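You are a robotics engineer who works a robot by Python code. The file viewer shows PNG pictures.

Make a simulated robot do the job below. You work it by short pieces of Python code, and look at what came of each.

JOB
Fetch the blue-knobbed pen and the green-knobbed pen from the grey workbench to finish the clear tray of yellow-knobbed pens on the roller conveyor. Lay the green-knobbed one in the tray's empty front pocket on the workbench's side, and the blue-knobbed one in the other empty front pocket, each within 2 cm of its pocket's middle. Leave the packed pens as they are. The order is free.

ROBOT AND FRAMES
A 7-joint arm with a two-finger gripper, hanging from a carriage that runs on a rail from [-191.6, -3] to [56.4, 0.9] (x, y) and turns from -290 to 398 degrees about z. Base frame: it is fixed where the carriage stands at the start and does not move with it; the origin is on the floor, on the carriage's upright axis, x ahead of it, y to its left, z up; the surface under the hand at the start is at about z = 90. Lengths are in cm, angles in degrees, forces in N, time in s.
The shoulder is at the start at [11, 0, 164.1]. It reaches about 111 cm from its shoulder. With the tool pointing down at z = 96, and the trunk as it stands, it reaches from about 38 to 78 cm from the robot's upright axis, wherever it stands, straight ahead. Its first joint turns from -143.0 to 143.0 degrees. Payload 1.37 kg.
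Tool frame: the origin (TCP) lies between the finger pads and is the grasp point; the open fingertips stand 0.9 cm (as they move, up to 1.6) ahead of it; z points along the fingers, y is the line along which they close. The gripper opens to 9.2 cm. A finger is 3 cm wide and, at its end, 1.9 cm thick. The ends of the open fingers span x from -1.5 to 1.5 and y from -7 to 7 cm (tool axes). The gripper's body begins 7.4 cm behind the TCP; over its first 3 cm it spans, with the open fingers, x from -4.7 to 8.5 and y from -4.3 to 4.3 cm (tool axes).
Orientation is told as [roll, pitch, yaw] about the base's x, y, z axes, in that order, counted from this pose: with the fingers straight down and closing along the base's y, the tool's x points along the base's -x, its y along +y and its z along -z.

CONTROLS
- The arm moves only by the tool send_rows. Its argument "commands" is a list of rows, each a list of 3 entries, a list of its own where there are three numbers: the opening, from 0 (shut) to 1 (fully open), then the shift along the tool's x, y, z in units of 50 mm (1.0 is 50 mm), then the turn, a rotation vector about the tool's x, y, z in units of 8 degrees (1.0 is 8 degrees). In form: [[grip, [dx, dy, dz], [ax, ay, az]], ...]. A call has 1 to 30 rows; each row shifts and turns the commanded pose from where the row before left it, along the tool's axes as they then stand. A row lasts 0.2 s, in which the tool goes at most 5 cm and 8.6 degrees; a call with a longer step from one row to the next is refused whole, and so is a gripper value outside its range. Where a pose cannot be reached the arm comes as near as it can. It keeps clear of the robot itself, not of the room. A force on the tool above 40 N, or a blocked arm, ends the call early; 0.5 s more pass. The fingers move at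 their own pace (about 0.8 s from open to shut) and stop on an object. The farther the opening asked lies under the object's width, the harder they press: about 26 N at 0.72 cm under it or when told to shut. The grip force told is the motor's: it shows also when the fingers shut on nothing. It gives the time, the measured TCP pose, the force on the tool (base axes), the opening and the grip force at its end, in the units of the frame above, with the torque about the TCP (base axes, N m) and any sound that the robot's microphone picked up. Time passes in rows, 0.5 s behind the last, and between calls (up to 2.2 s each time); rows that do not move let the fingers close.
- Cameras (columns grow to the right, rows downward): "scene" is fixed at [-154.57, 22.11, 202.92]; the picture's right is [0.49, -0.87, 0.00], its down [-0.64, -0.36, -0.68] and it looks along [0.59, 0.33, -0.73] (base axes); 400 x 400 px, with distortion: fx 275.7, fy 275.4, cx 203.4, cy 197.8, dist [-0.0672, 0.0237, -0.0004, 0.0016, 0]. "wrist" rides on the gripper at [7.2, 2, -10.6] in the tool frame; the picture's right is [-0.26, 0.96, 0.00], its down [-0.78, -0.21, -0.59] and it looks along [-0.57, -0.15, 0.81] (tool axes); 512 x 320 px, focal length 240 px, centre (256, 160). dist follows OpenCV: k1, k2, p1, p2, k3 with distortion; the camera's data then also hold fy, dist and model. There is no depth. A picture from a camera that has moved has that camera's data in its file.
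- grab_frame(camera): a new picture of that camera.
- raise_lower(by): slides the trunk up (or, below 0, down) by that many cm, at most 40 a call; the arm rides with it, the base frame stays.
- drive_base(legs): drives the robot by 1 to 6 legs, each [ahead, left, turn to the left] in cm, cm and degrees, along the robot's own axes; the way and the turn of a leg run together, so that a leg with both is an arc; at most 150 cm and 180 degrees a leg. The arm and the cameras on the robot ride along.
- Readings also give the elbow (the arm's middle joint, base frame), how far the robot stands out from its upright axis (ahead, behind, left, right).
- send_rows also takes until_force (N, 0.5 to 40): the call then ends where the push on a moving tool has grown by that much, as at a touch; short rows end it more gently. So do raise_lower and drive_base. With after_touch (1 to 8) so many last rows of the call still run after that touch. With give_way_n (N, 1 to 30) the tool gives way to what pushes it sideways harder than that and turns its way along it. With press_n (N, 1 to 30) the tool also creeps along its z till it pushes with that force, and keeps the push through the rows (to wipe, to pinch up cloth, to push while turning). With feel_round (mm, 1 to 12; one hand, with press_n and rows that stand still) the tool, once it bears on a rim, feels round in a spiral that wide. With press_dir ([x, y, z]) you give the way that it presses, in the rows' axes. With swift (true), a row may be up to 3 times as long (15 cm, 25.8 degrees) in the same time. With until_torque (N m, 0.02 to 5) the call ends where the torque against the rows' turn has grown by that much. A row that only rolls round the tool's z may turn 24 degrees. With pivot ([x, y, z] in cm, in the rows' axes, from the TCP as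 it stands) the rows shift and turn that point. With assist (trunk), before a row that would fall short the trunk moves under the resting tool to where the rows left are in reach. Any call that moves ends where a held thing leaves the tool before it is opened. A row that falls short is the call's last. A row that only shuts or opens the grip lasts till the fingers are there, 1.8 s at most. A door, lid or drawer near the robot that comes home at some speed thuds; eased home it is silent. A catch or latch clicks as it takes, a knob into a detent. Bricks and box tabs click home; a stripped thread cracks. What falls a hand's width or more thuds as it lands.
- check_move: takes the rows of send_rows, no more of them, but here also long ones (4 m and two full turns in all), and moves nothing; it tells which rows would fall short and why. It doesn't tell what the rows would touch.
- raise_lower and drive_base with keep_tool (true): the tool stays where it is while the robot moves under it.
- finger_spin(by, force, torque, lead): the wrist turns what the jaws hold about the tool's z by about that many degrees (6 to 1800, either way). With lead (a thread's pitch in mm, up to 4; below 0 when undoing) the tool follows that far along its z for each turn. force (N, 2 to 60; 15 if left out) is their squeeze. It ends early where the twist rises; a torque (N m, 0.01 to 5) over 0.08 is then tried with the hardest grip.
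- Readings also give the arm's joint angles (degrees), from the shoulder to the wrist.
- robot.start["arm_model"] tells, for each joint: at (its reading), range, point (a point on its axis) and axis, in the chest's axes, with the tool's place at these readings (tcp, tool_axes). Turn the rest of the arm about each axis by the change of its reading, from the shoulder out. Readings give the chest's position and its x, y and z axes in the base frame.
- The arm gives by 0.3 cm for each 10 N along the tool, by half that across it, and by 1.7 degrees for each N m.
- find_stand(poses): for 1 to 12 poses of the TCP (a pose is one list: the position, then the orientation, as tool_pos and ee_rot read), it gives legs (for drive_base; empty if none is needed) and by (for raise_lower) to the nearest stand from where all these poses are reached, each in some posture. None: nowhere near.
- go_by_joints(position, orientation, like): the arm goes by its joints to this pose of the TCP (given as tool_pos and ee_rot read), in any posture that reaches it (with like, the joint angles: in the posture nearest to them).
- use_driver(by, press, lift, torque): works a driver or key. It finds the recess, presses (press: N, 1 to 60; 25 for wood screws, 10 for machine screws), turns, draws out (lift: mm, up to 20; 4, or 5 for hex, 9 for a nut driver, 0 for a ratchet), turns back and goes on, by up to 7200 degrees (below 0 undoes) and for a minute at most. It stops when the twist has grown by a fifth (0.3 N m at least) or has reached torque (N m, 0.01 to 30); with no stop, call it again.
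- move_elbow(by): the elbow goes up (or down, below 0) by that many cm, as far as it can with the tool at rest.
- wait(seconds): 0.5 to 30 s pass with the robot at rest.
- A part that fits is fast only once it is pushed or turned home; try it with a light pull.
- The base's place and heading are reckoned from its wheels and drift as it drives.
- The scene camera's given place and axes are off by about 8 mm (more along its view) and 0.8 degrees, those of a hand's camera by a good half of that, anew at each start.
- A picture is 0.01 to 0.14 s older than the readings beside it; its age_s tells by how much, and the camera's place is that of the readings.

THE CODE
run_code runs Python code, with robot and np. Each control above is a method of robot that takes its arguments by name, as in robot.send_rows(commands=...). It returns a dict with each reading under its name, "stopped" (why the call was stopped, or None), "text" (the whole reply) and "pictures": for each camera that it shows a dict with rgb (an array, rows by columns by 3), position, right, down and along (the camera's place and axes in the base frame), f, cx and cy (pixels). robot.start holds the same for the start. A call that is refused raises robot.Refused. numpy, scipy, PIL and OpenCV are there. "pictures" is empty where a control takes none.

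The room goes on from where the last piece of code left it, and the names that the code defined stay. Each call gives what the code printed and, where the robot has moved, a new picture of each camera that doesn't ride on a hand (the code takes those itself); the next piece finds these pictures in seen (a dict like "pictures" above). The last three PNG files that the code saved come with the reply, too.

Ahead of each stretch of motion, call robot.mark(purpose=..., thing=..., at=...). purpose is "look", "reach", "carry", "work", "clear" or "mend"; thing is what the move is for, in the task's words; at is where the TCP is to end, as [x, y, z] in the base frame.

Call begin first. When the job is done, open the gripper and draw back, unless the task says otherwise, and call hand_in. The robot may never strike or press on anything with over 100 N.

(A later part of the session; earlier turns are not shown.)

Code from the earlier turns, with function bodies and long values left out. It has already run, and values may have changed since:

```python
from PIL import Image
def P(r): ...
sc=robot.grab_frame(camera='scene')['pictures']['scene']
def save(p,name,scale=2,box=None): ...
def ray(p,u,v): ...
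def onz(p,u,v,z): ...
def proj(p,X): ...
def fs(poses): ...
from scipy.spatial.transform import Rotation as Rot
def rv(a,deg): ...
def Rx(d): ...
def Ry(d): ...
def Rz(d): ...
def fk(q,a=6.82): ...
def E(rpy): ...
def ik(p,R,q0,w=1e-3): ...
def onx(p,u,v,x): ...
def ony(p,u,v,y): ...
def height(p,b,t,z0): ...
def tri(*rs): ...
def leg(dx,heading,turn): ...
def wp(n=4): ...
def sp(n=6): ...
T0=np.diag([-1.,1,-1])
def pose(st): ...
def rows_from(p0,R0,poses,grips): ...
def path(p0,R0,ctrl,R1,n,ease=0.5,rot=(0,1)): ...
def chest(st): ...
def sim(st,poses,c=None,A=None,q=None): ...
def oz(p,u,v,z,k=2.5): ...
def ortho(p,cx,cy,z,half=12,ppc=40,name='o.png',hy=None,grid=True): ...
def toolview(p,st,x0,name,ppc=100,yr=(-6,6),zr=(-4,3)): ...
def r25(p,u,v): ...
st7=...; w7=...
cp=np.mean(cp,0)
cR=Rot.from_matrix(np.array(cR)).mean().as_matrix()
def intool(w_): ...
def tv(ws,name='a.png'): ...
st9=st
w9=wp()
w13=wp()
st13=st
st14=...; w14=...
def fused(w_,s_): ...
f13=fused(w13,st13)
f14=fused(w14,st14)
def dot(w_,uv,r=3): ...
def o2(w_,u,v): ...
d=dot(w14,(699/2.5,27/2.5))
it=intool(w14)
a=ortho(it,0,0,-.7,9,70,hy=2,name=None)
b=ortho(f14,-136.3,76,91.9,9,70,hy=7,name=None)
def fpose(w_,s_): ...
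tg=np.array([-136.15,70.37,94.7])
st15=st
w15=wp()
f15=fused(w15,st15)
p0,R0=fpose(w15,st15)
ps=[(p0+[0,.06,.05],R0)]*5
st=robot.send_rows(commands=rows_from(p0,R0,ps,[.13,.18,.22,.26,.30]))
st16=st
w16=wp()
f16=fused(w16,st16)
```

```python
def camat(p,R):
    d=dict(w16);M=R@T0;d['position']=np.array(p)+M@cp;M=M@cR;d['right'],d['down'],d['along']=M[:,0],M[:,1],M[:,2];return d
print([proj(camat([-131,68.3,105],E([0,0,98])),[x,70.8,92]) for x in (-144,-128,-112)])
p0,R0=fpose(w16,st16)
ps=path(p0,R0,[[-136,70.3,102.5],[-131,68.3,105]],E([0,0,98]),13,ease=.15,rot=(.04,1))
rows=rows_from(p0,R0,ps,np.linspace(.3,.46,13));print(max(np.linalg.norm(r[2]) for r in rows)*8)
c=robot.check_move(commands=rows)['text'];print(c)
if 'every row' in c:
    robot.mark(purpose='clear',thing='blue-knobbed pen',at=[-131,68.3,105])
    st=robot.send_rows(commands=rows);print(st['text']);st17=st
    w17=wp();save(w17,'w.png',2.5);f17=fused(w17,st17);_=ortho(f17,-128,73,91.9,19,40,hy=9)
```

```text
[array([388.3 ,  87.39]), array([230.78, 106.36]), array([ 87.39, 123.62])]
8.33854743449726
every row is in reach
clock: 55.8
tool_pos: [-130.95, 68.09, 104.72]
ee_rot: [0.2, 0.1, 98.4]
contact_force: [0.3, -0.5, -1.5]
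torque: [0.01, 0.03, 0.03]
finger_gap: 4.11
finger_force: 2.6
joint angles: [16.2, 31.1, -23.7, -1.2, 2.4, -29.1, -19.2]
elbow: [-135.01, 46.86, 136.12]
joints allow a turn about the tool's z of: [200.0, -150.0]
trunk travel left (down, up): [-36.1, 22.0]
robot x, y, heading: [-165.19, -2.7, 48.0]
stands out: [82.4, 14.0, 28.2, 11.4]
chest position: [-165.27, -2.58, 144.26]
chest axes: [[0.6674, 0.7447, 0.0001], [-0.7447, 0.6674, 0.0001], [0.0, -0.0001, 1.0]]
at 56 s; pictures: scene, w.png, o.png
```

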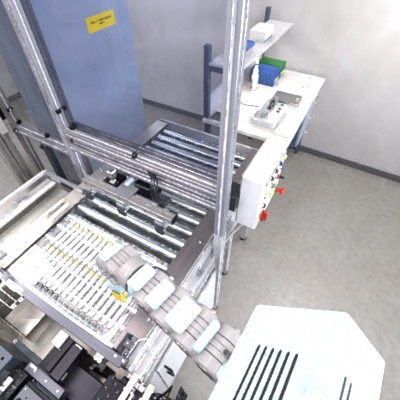

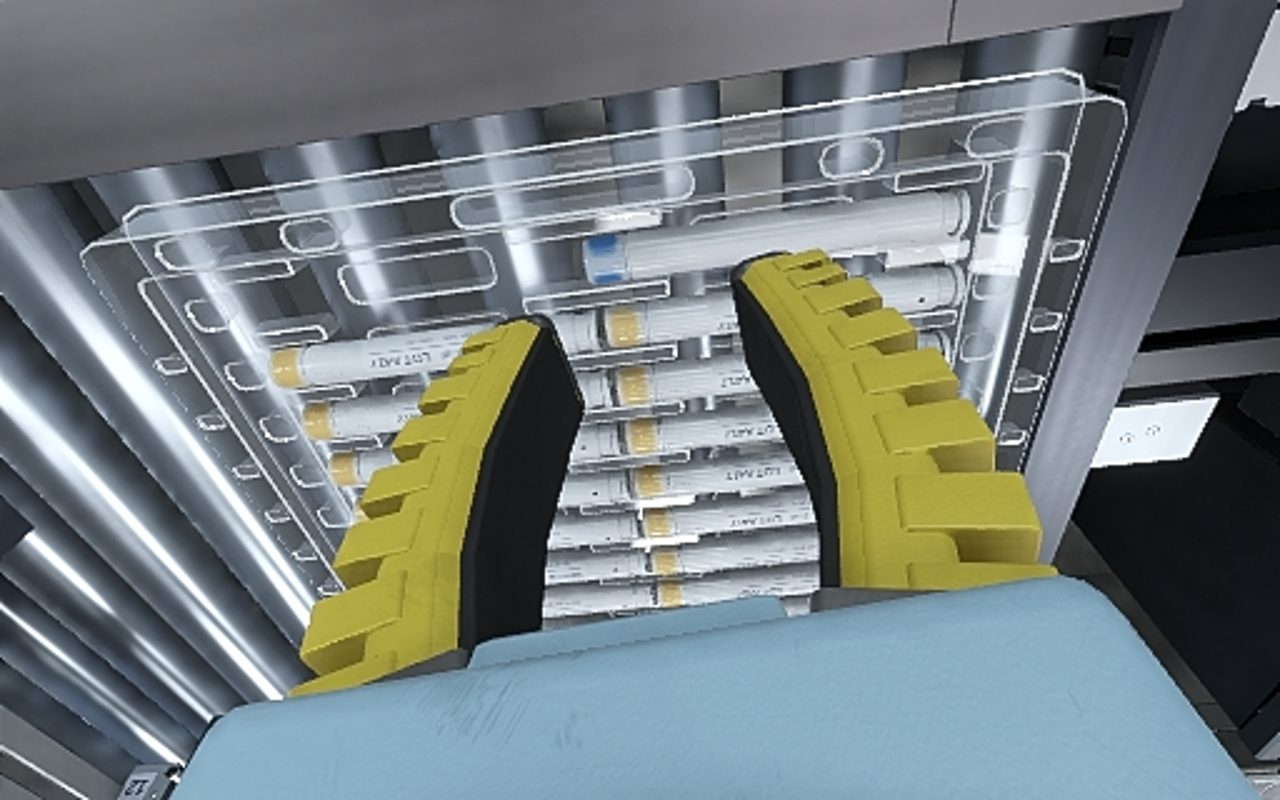

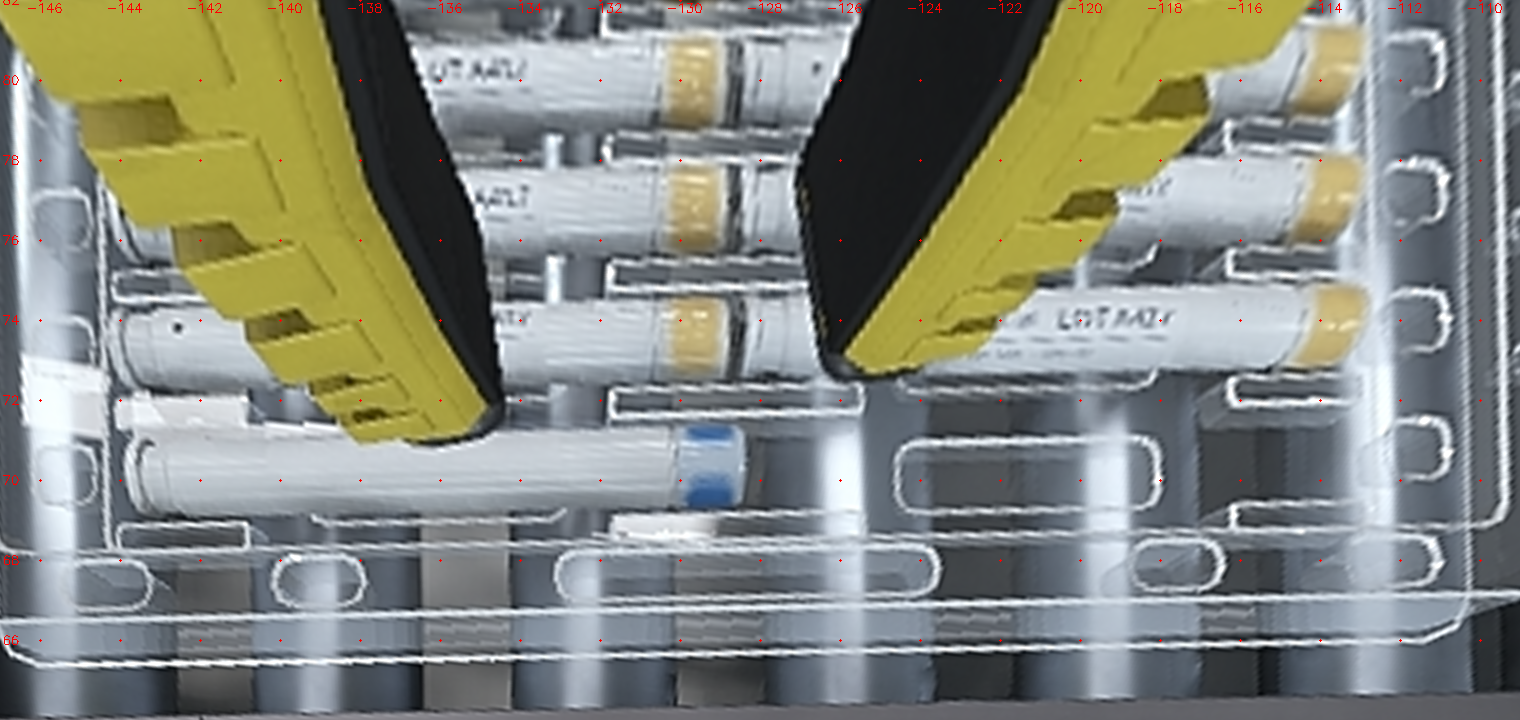

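```python
x,y,h=st['robot x, y, heading']
legs=[leg(-14,h,-56),leg(110,h-56,0),leg(122,h-56,42.5)]
robot.mark(purpose='reach',thing='green-knobbed pen',at=[103,61.5,104.7])
st=robot.drive_base(legs=legs);print(st['text']);st18=st
w18=wp();save(w18,'w.png',2.5);f18=fused(w18,st18);_=ortho(f18,103,63,90.4,12,50,hy=8)
```

```text
clock: 69.8
tool_pos: [105.15, 60.55, 104.84]
ee_rot: [0.2, 0.1, 83.3]
contact_force: [0.7, 0.4, 0.2]
torque: [0.01, 0.01, 0.0]
finger_gap: 4.11
finger_force: 2.1
joint angles: [16.1, 31.1, -23.6, -1.2, 2.4, -29.1, -19.0]
elbow: [96.14, 40.8, 136.01]
trunk travel left (down, up): [-36.1, 22.0]
robot x, y, heading: [53.69, 0.59, 33.2]
stands out: [82.4, 14.0, 28.3, 11.4]
chest position: [54.06, 0.8, 144.38]
chest axes: [[0.8362, 0.5484, -0.0001], [-0.5484, 0.8362, 0.0], [0.0001, 0.0001, 1.0]]
cut short: leg 3
at 70 s; pictures: scene, w.png, o.png
```

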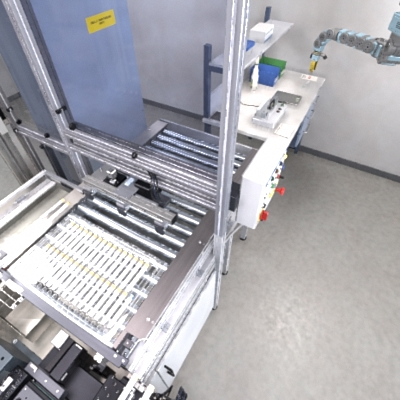

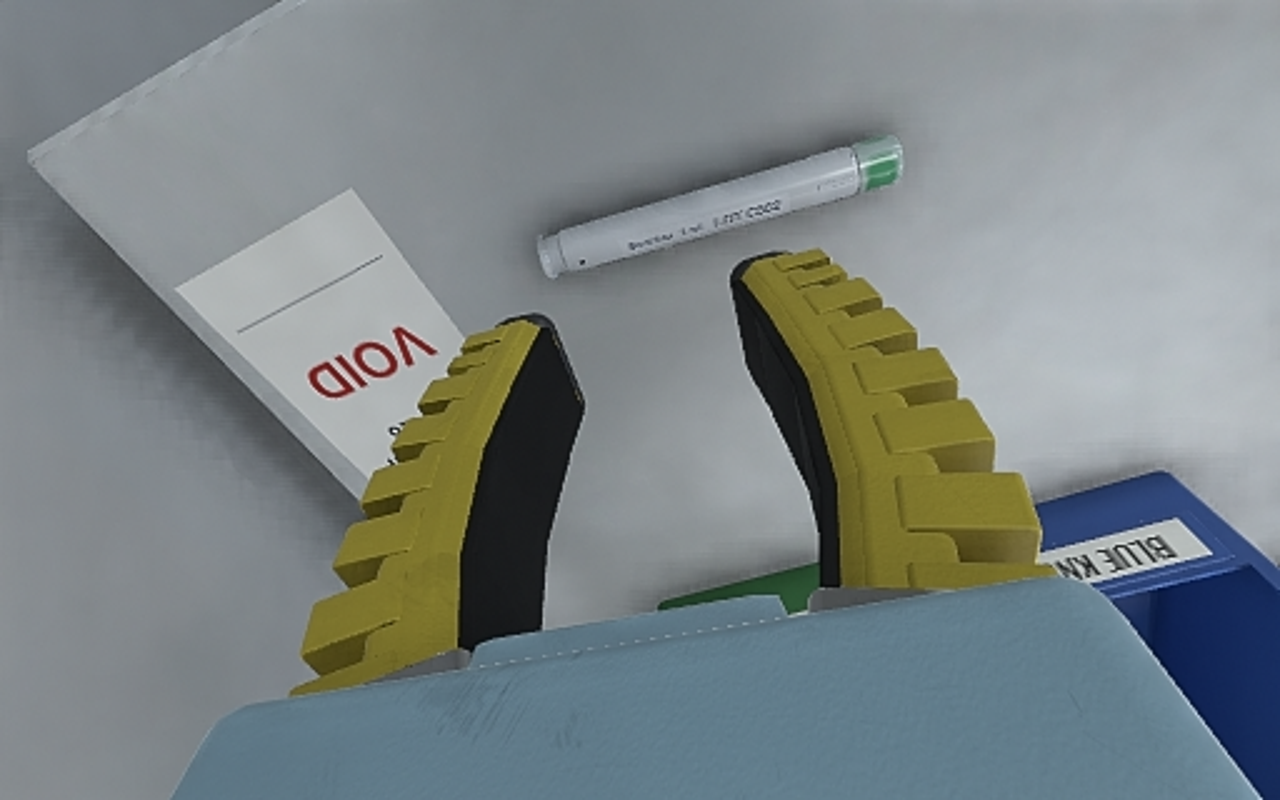

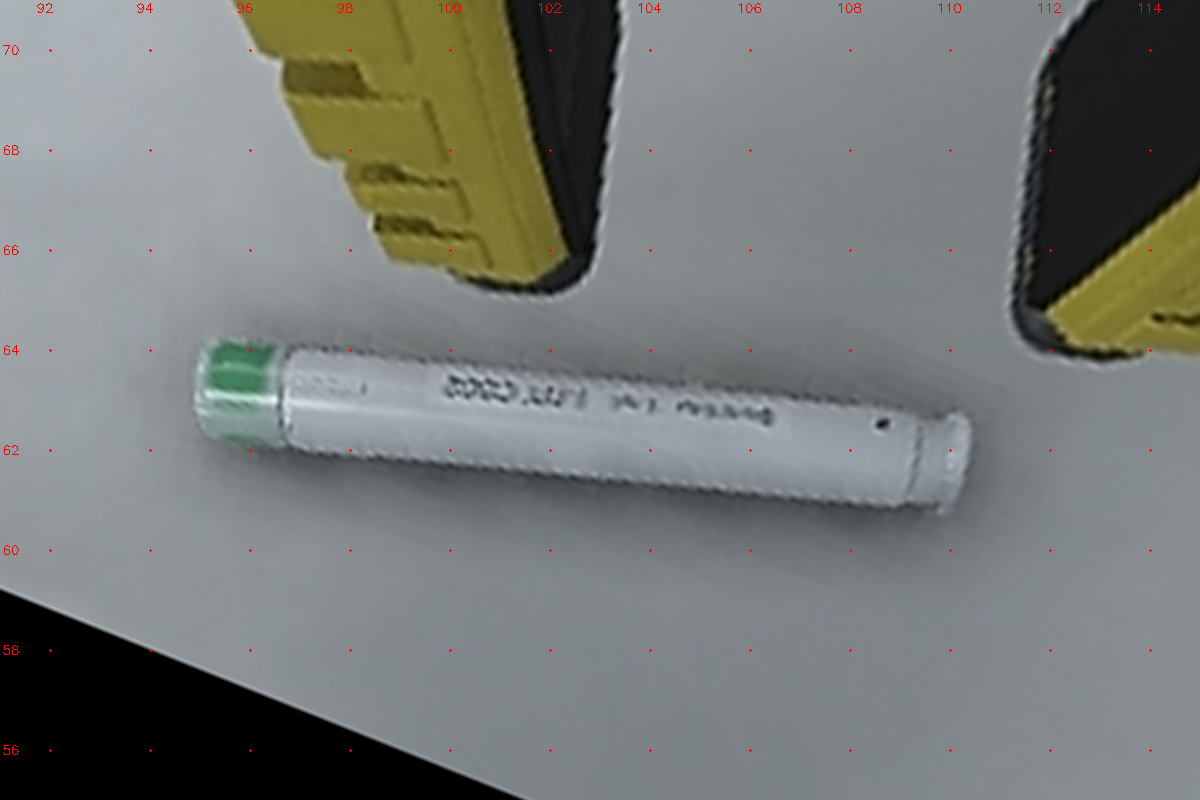

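```python
p0,R0=fpose(w18,st18)
ps=path(p0,R0,[[103.2,62.3,101],[103.0,62.5,94.3]],E([0,0,174.5]),13,ease=.3)
rows=rows_from(p0,R0,ps+[(np.array([103,62.5,91.3]),E([0,0,174.5]))],list(np.linspace(.46,.37,13))+[.3]);print(max(np.linalg.norm(r[2]) for r in rows)*8)
c=robot.check_move(commands=rows)['text'];print(c)
if 'every row' in c:
    robot.mark(purpose='reach',thing='green-knobbed pen',at=[103,62.5,94.3])
    st=robot.send_rows(commands=rows[:-1]);print(st['text']);st19=st
    w19=wp();save(w19,'w.png',2.5);print(fpose(w19,st19)[0])
    ims=[]
    for w_,s_ in ((w7,st7),(w19,st19),(w9,st9)):
        ims.append(ortho(intool(w_),0,0,90.4-fpose(w_,s_)[0][2],9,70,hy=2.5,name=None))
    Image.fromarray(np.vstack(ims)).save('o.png')
```

```text
8.058504256926422
every row is in reach
clock: 72.9
tool_pos: [103.3, 62.54, 94.37]
ee_rot: [0.0, 0.4, 174.6]
contact_force: [-0.2, -0.3, 0.0]
torque: [0.0, -0.02, -0.02]
finger_gap: 3.53
finger_force: 2.8
joint angles: [1.7, 27.0, -15.2, -0.7, -4.8, -26.5, -112.0]
elbow: [93.3, 43.58, 128.1]
joints allow a turn about the tool's z of: [300.0, -60.0]
trunk travel left (down, up): [-36.1, 22.0]
robot x, y, heading: [53.7, 0.59, 33.2]
stands out: [81.7, 14.0, 31.0, 10.0]
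chest position: [54.09, 0.8, 144.38]
chest axes: [[0.8363, 0.5483, 0.0001], [-0.5483, 0.8363, -0.0001], [-0.0001, 0.0, 1.0]]
[103.34  62.52  94.33]
at 73 s; pictures: scene, w.png, o.png
```

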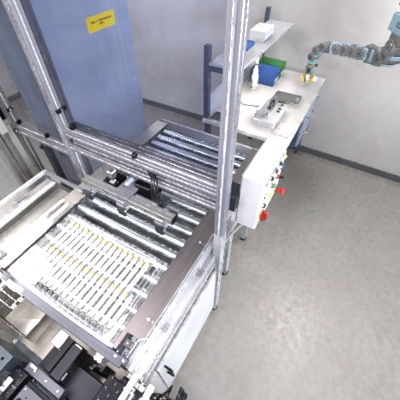

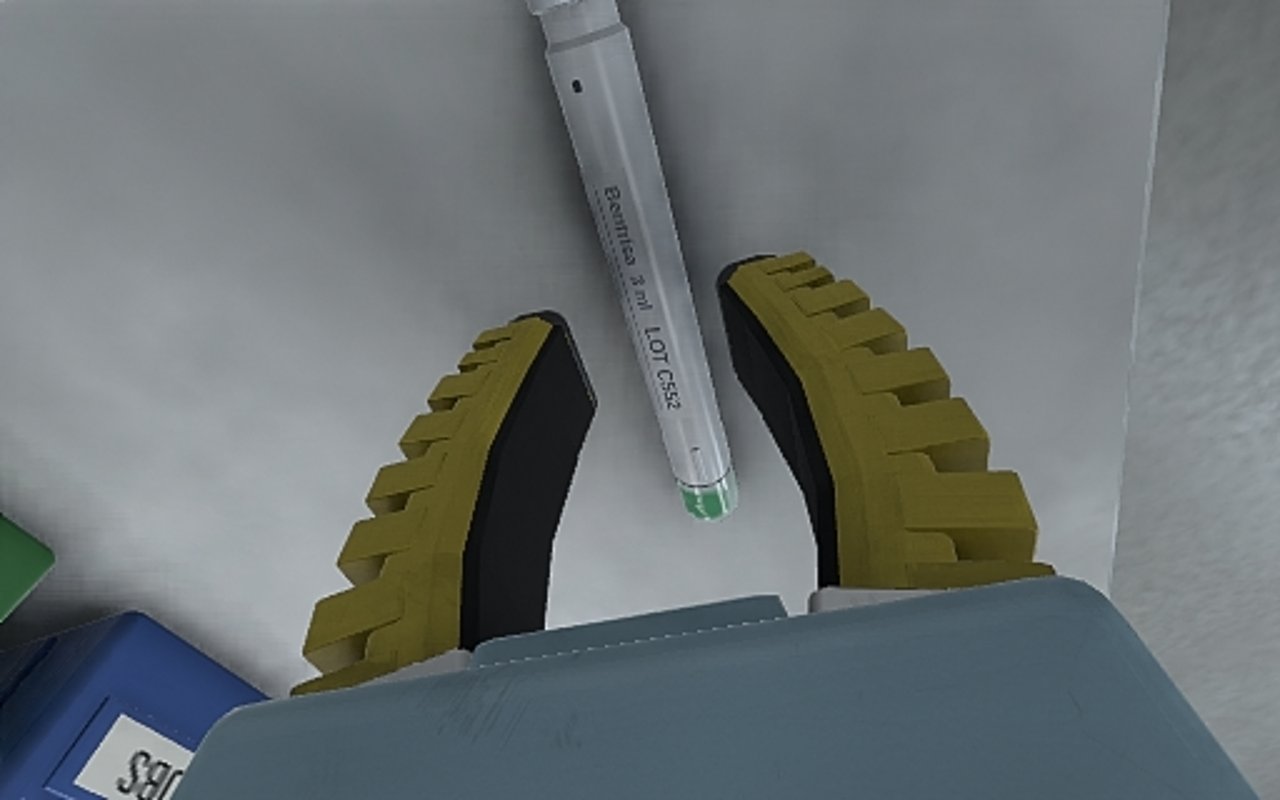

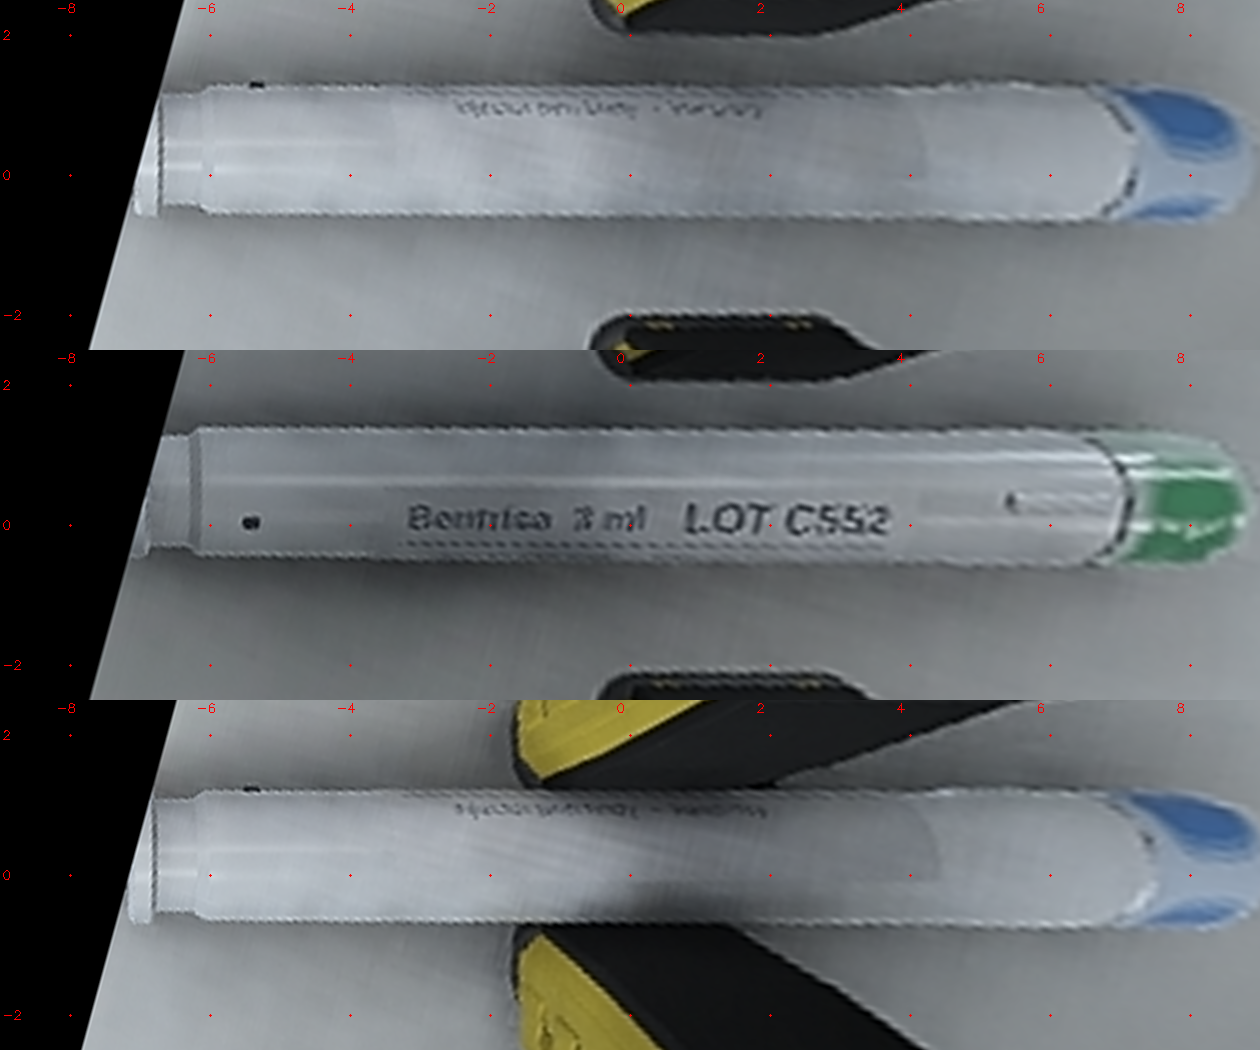

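```python
p0,R0=fpose(w19,st19);Rg=E([0,0,174.3])
ps=[(np.array([103.33,62.38,z]),Rg) for z in (93.6,92.9,92.35,91.95,91.75,91.6,91.45,91.3,91.15,91.0)]
robot.mark(purpose='reach',thing='green-knobbed pen',at=[103.33,62.38,91.5])
st=robot.send_rows(commands=rows_from(p0,R0,ps,[.36,.33,.3]+[.28]*7),until_force=4);print(st['tool_pos'],st['ee_rot'],st['contact_force'],st['stopped'])
if st['stopped'] and st['tool_pos'][2]<91.9:
    p0,R0=pose(st)
    ps=[(p0+[0,0,dz],R0) for dz in (0,-.03,-.08,-.14,-.18,-.18,-.18)]
    st=robot.send_rows(commands=rows_from(p0,R0,ps,[.23,.19,.15,.11,.07,.07,.07]));print(st['text'])
st20=st;w20=wp();save(w20,'w.png',2.5);tv([w9,w20])
```

```text
[103.12, 62.46, 91.61] [-0.1, -0.4, 174.1] [0.8, -0.5, 0.1] stopped in row 8: the force on the tool changed by as much as was asked; the commanded pose now lies on the row's line, as far along as the tool got
clock: 77.7
tool_pos: [103.18, 62.52, 91.55]
ee_rot: [-0.3, -0.3, 174.1]
contact_force: [-0.5, -1.2, 8.2]
mean force: [-0.71, -1.48, 7.58]
torque: [0.01, 0.05, -0.06]
finger_gap: 1.45
finger_force: 22.1
joint angles: [-2.8, 25.6, -12.0, 0.3, -5.0, -26.4, -113.7]
elbow: [92.65, 43.98, 125.47]
joints allow a turn about the tool's z of: [290.0, -50.0]
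trunk travel left (down, up): [-36.1, 22.0]
robot x, y, heading: [53.7, 0.58, 33.2]
stands out: [81.6, 14.0, 30.7, 10.0]
chest position: [54.1, 0.83, 144.38]
chest axes: [[0.8362, 0.5484, 0.0005], [-0.5484, 0.8362, 0.0001], [-0.0003, -0.0004, 1.0]]
at 78 s; pictures: scene, w.png, a.png
```

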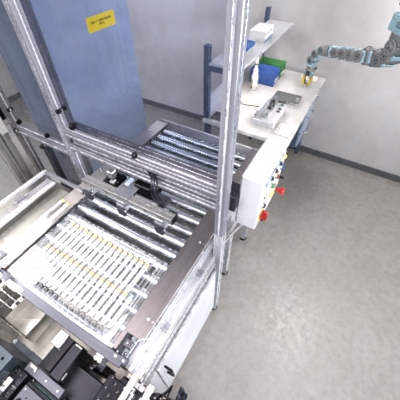

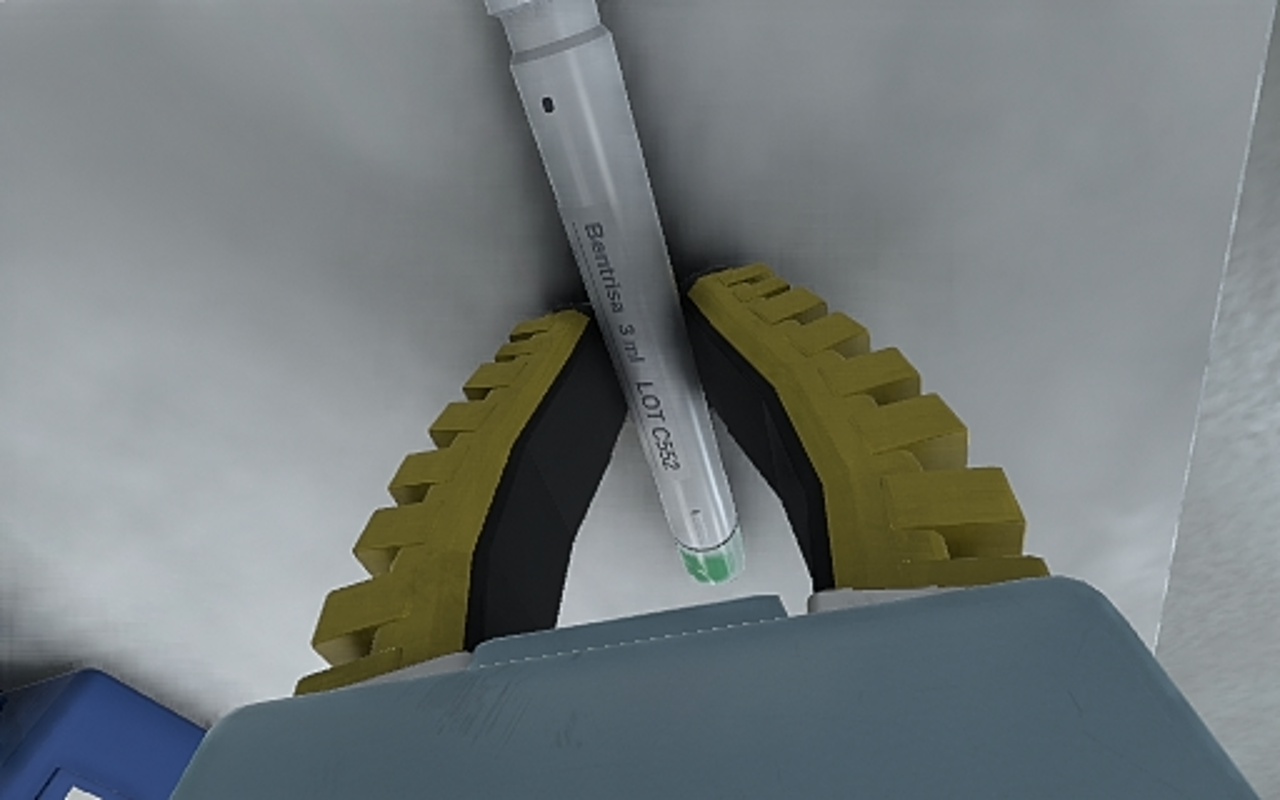

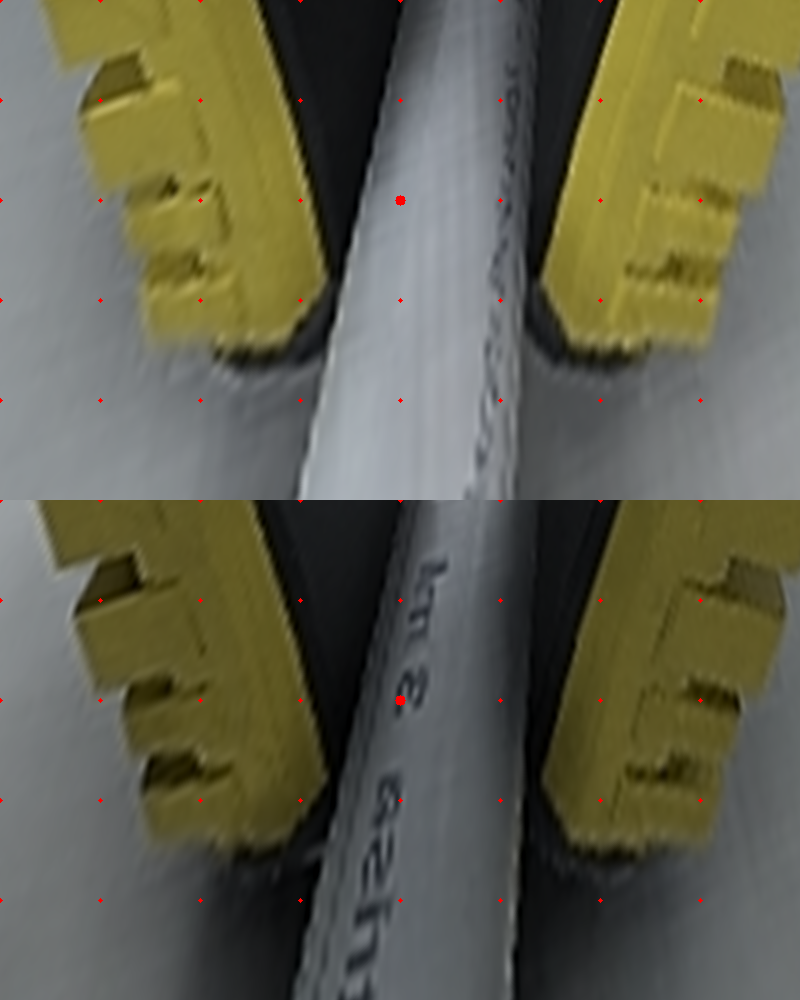

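```python
p0,R0=pose(st)
robot.mark(purpose='carry',thing='green-knobbed pen',at=[102.5,62.5,105])
ps=[(p0+[0,0,dz],R0) for dz in (.3,.8,1.5,2.2)]
st=robot.send_rows(commands=rows_from(p0,R0,ps,[.07]*4));print(st['tool_pos'],st['finger_gap'],st['finger_force'],st['stopped'])
w21=wp()
if st['stopped'] is None and st['finger_gap']>1.18:
    p0,R0=fpose(w21,st)
    ps=path(p0,R0,[[103,62.5,100],[102.5,62.5,105]],E([0,0,75]),15,ease=.4)
    rows=rows_from(p0,R0,ps,[.07]*15);c=robot.check_move(commands=rows)['text'];print(c)
    if 'every row' in c:
        st=robot.send_rows(commands=rows);print(st['text'])
w22=wp();st22=st
im=np.hstack([w['rgb'][0:250,180:330] for w in (w20,w21,w22)]);save(im,'a.png',3.2)
```

```text
[103.13, 62.47, 93.72] 1.23 19.1 None
every row is in reach
clock: 83.2
tool_pos: [102.62, 62.45, 104.83]
ee_rot: [-0.3, -0.1, 75.2]
contact_force: [-0.4, -0.3, 0.9]
torque: [0.05, -0.02, 0.01]
finger_gap: 1.23
finger_force: 19.0
joint angles: [14.7, 28.9, -24.4, 1.7, -2.9, -31.5, -7.9]
elbow: [93.6, 41.7, 134.22]
joints allow a turn about the tool's z of: [190.0, -160.0]
trunk travel left (down, up): [-36.1, 22.0]
robot x, y, heading: [53.7, 0.58, 33.2]
stands out: [81.2, 14.0, 31.5, 10.8]
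chest position: [54.01, 0.8, 144.14]
chest axes: [[0.8363, 0.5483, 0.0001], [-0.5483, 0.8363, -0.0001], [-0.0001, 0.0, 1.0]]
at 83 s; pictures: scene, a.png
```

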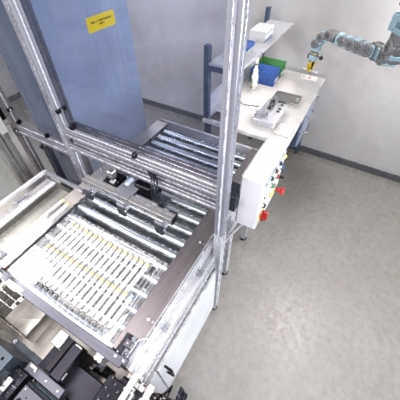

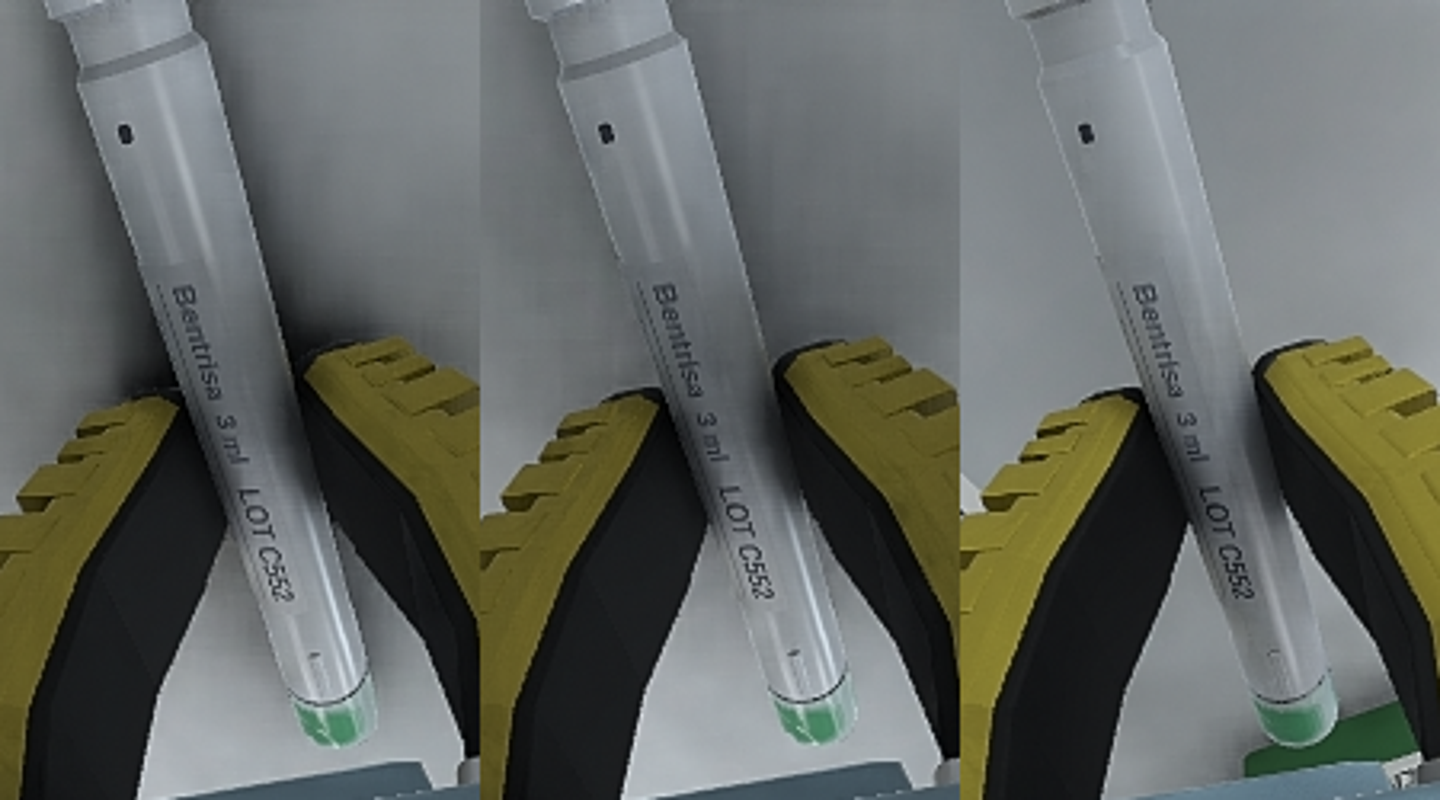

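```python
for z in (98,104,110,116): print(z,onz(sc,515/3,672/3,z),onz(sc,532/3,645/3,z),onz(sc,485/3,700/3,z))
print(tri(r25(f17,35,528),ray(sc,485/3,700/3)))
for t in np.linspace(0,1,9):
    az=np.radians(8.2+59*t);print(np.round([-185+32*t+78.5*np.cos(az),-2.6+78.5*np.sin(az)],1),end=' ')
```

```text
98 [-91.81  74.94  98.  ] [-85.79  75.63  98.  ] [-98.67  75.95  98.  ]
104 [-95.4   71.92 104.  ] [-89.72  72.57 104.  ] [-101.87   72.87  104.  ]
110 [-98.99  68.9  110.  ] [-93.66  69.5  110.  ] [-105.07   69.79  110.  ]
116 [-102.58   65.88  116.  ] [-97.59  66.44 116.  ] [-108.26   66.71  116.  ]
(array([-96.25,  79.92,  92.94]), [1.32, 1.32])
[-107.3    8.6] [-105.4   18.5] [-104.7   28. ] [-105.2   37. ] [-106.9   45.4] [-109.6   53. ] [-113.2   59.6] [-117.5   65.3] [-122.6   69.8]
at 83 s; pictures: none, as the robot has not moved
```

```python
x,y,h=st['robot x, y, heading']
robot.mark(purpose='carry',thing='green-knobbed pen',at=[-122,70,105])
st=robot.drive_base(legs=[leg(-120,h,-43.5),leg(-185-(x-120),h-43.5,0)]);print(st['tool_pos'],st['robot x, y, heading'],st['finger_gap'],st['stopped'])
x,y,h2=st['robot x, y, heading']
if st['stopped'] is None and st['finger_gap']>1.1 and x<-181:
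    st=robot.drive_base(legs=[leg(-152.3-x,h2,h+15.6-h2)]);print(st['text'])
st23=st;w23=wp();save(w23,'w.png',2.5);f23=fused(w23,st23);_=ortho(f23,-128,73,91.9,19,40,hy=9)
```

```text
[-110.36, 9.37, 104.77] [-187.73, -3.13, -9.8] 1.23 None
clock: 98.0
tool_pos: [-122.36, 70.07, 104.89]
ee_rot: [-0.3, -0.1, 90.8]
contact_force: [0.3, -0.1, -1.0]
torque: [-0.01, 0.02, 0.03]
finger_gap: 1.23
finger_force: 19.0
joint angles: [14.7, 28.9, -24.4, 1.7, -2.9, -31.5, -8.0]
elbow: [-125.2, 47.6, 133.99]
trunk travel left (down, up): [-35.9, 22.2]
robot x, y, heading: [-152.6, -2.42, 48.9]
stands out: [81.2, 14.0, 31.5, 10.8]
chest position: [-152.49, -2.31, 144.3]
chest axes: [[0.6569, 0.754, -0.0001], [-0.754, 0.6569, -0.0001], [0.0, 0.0001, 1.0]]
at 98 s; pictures: scene, w.png, o.png
```

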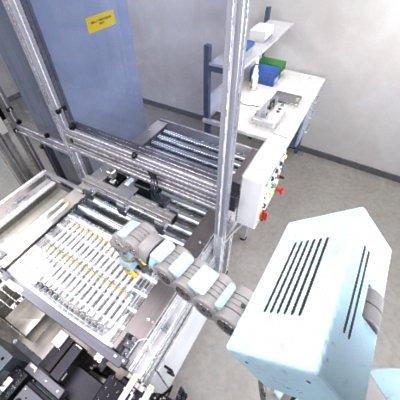

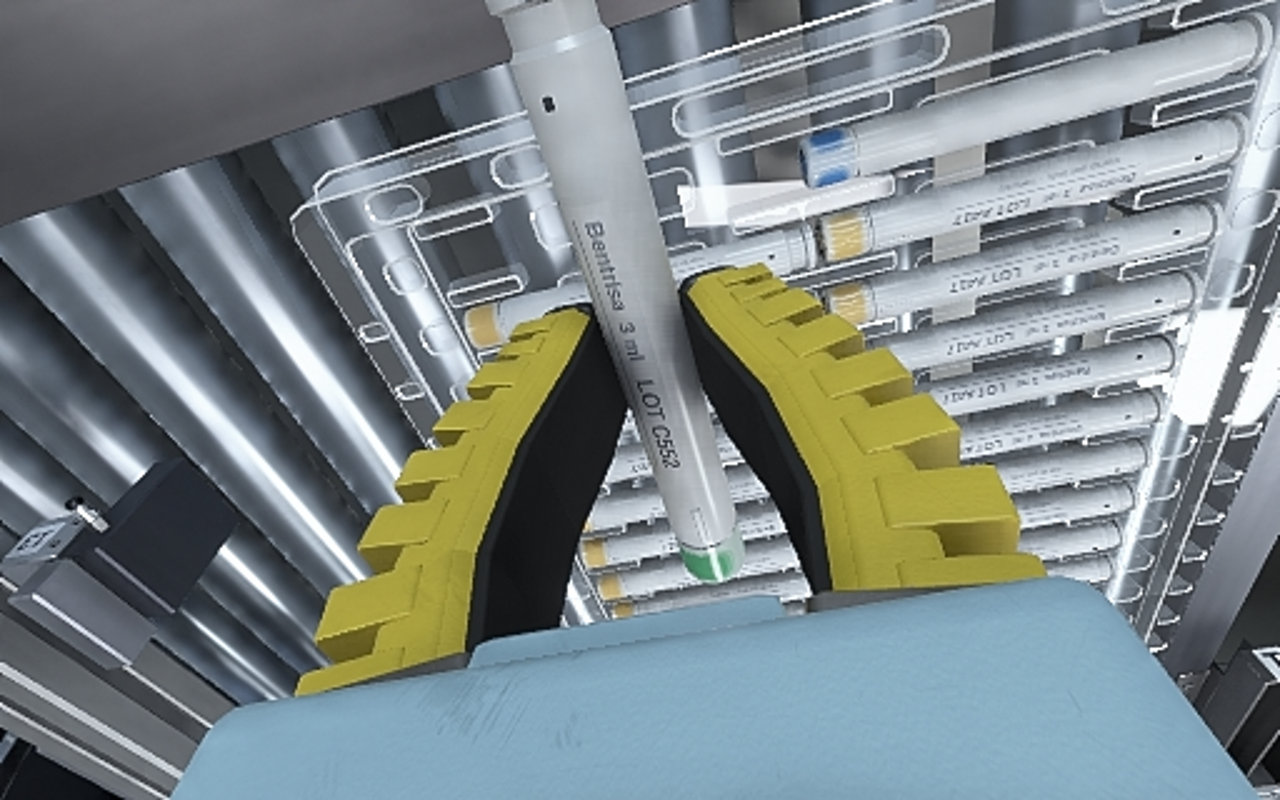

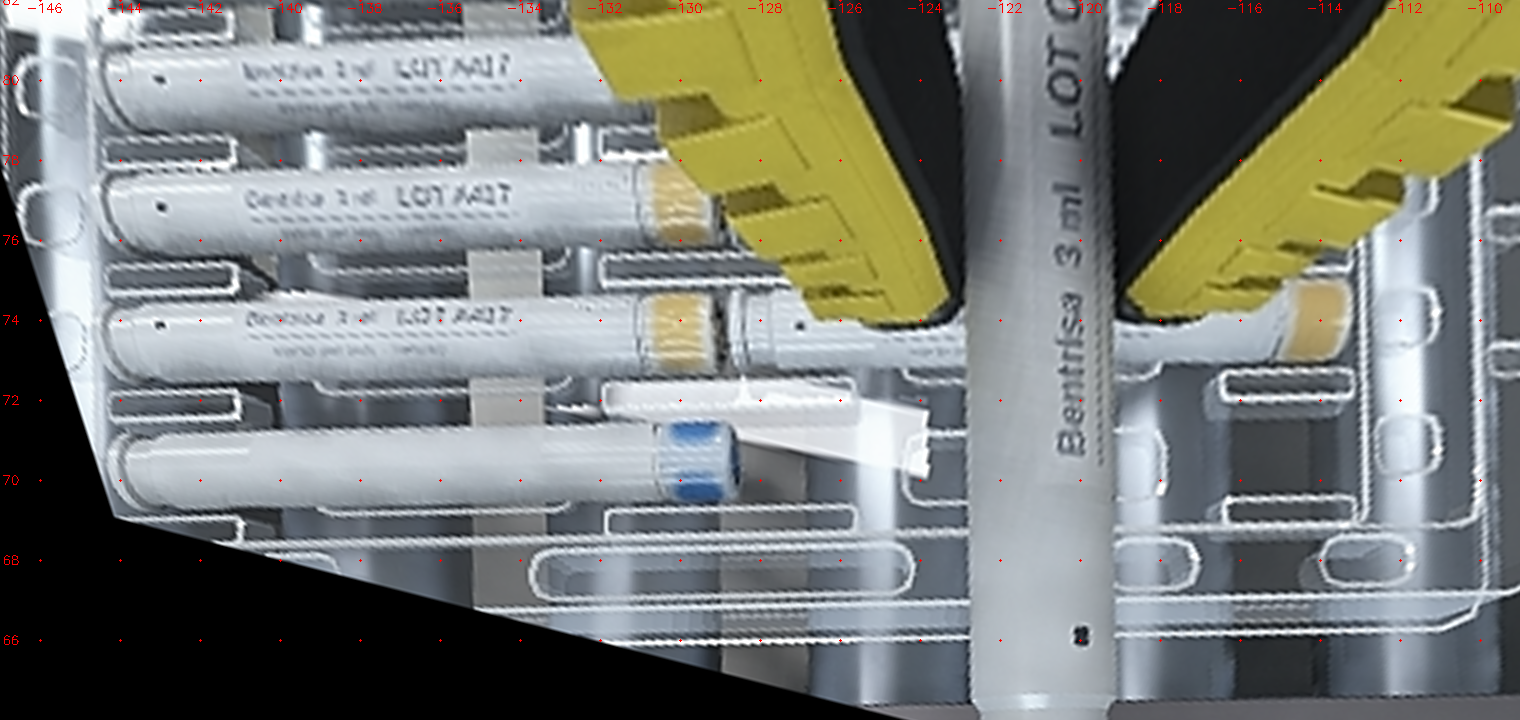

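```python
p0,R0=fpose(w23,st23)
ps=path(p0,R0,[[-121,70.6,102],[-120.6,70.72,96.6]],E([0,0,1.0]),14,ease=.45)
rows=rows_from(p0,R0,ps,[.07]*14);c=robot.check_move(commands=rows)['text'];print(c)
if 'every row' in c:
    robot.mark(purpose='carry',thing='green-knobbed pen',at=[-120.6,70.72,96.6])
    st=robot.send_rows(commands=rows);print(st['text']);st24=st
    w24=wp();save(w24,'w.png',2.5);f24=fused(w24,st24);print(fpose(w24,st24)[0],f24['position']);_=ortho(f24,-119.5,74,91.9,10,70,hy=8)
```

```text
every row is in reach
clock: 101.2
tool_pos: [-120.61, 70.72, 96.32]
ee_rot: [0.0, -0.2, 1.0]
contact_force: [0.2, -0.6, -0.8]
torque: [-0.03, 0.0, 0.01]
finger_gap: 1.23
finger_force: 19.7
joint angles: [-3.4, 23.9, -11.6, 5.7, -7.3, -31.9, 72.7]
elbow: [-126.87, 49.34, 125.17]
joints allow a turn about the tool's z of: [100.0, -240.0]
trunk travel left (down, up): [-35.9, 22.2]
robot x, y, heading: [-152.58, -2.42, 48.9]
stands out: [82.7, 14.0, 33.1, 10.0]
chest position: [-152.48, -2.3, 144.31]
chest axes: [[0.6568, 0.754, -0.0001], [-0.754, 0.6568, 0.0001], [0.0001, 0.0, 1.0]]
[-120.64   70.79   96.37] [-127.86   72.58  106.96]
at 101 s; pictures: scene, w.png, o.png
```

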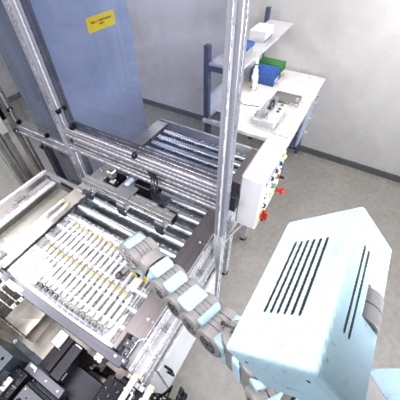

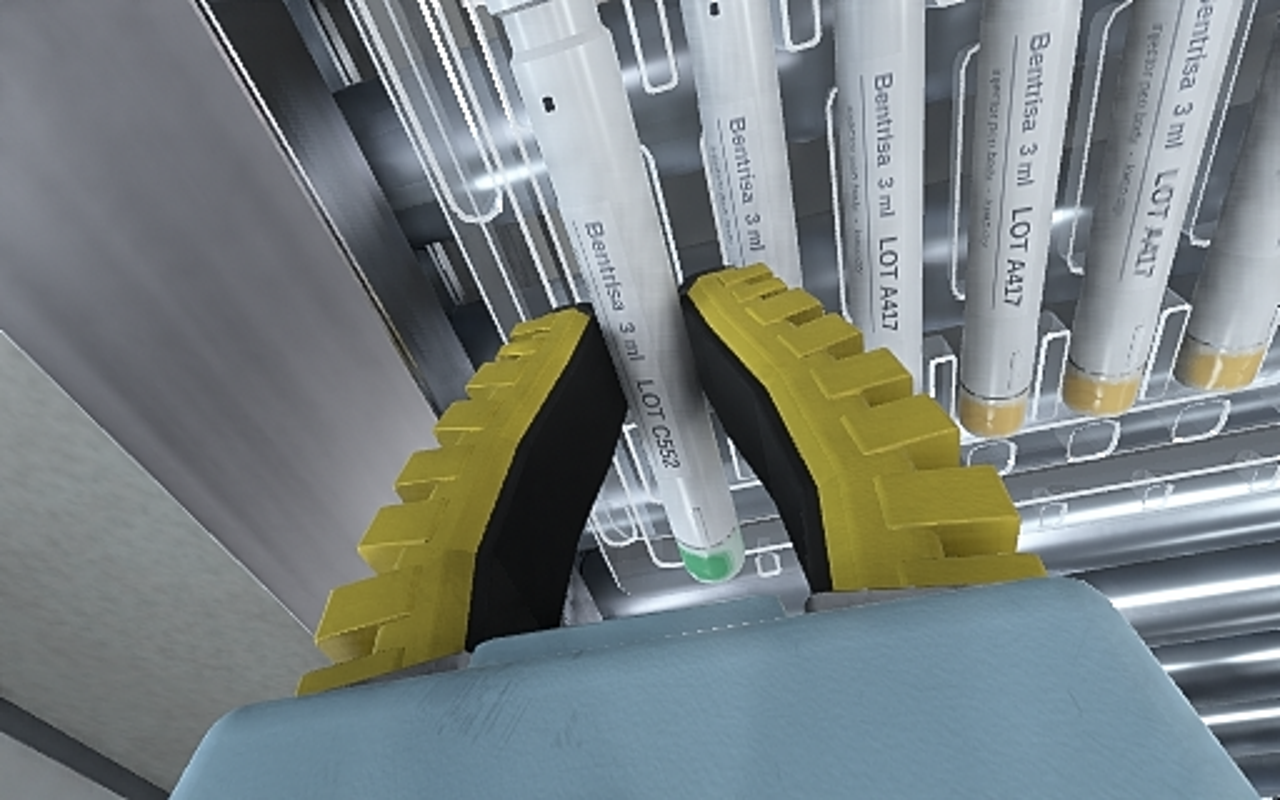

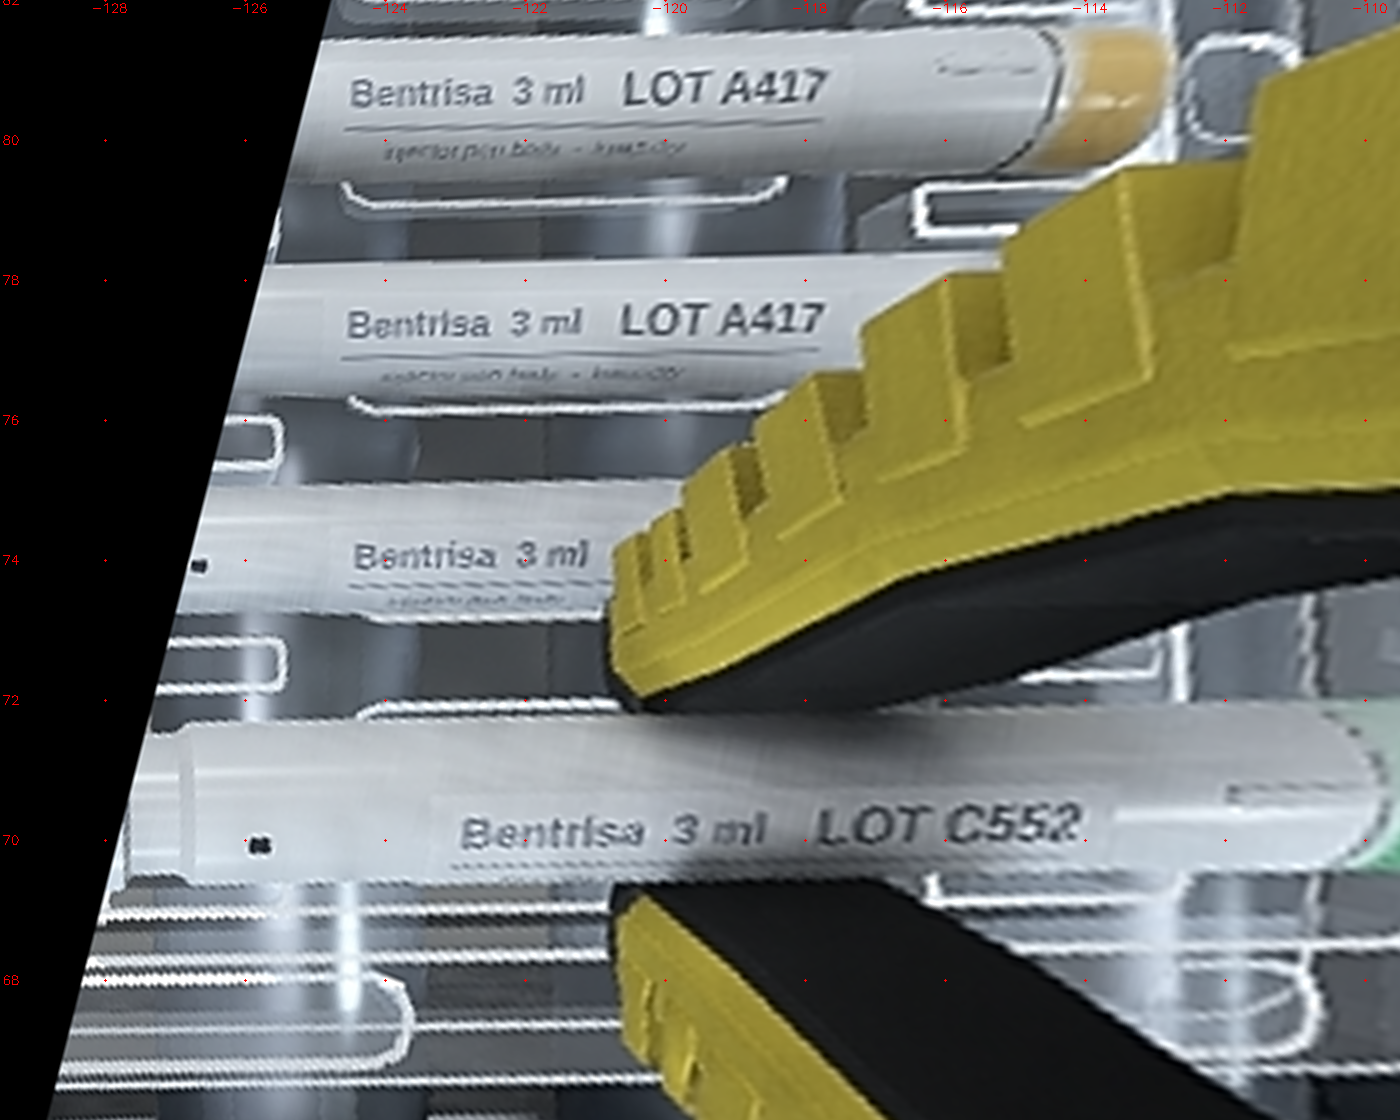

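```python
p0,R0=fpose(w24,st24)
ps=[(p0+[dx,0,dz],R0) for dx,dz in [(-.08,-.35),(-.15,-.65),(-.18,-.9),(-.18,-1.1),(-.18,-1.25)]]
robot.mark(purpose='carry',thing='green-knobbed pen',at=[-120.8,70.78,95.15])
st=robot.send_rows(commands=rows_from(p0,R0,ps,[.07]*5),until_force=3);print(st['text']);st25=st
w25=wp();f25=fused(w25,st25);print(fpose(w25,st25)[0],f25['position']);_=ortho(f25,-119.5,74,91.9,10,70,hy=8)
def off(f,s_):
    zt=fpose(f,s_)[0][2]
    a=onz(f,*dot(f,(548/2.5,103/2.5),4),zt-.45);b=onz(f,*dot(f,proj(f,[-126.74,73.85,92.8]),5),92.8);return a,b,a-b
print(off(f24,st24));print(off(f25,st25))
```

```text
clock: 102.6
tool_pos: [-120.79, 70.69, 95.35]
ee_rot: [0.0, -0.2, 1.1]
contact_force: [0.4, 0.2, -0.2]
torque: [0.0, 0.0, 0.01]
finger_gap: 1.23
finger_force: 19.6
joint angles: [-3.8, 23.9, -11.3, 5.2, -7.1, -31.2, 72.8]
elbow: [-127.27, 49.09, 124.88]
joints allow a turn about the tool's z of: [110.0, -240.0]
trunk travel left (down, up): [-35.9, 22.2]
robot x, y, heading: [-152.58, -2.42, 48.9]
stands out: [82.5, 14.0, 33.3, 10.0]
chest position: [-152.48, -2.31, 144.31]
chest axes: [[0.6568, 0.754, -0.0001], [-0.754, 0.6568, 0.0], [0.0001, 0.0001, 1.0]]
[-120.75   70.68   95.31] [-127.97   72.45  105.9 ]
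(array([-126.34,   70.63,   95.9 ]), array([-126.74,   73.84,   92.8 ]), array([ 0.39, -3.21,  3.1 ]))
(array([-126.46,   70.51,   94.88]), array([-126.61,   73.75,   92.8 ]), array([ 0.16, -3.25,  2.08]))
at 103 s; pictures: scene, o.png
```

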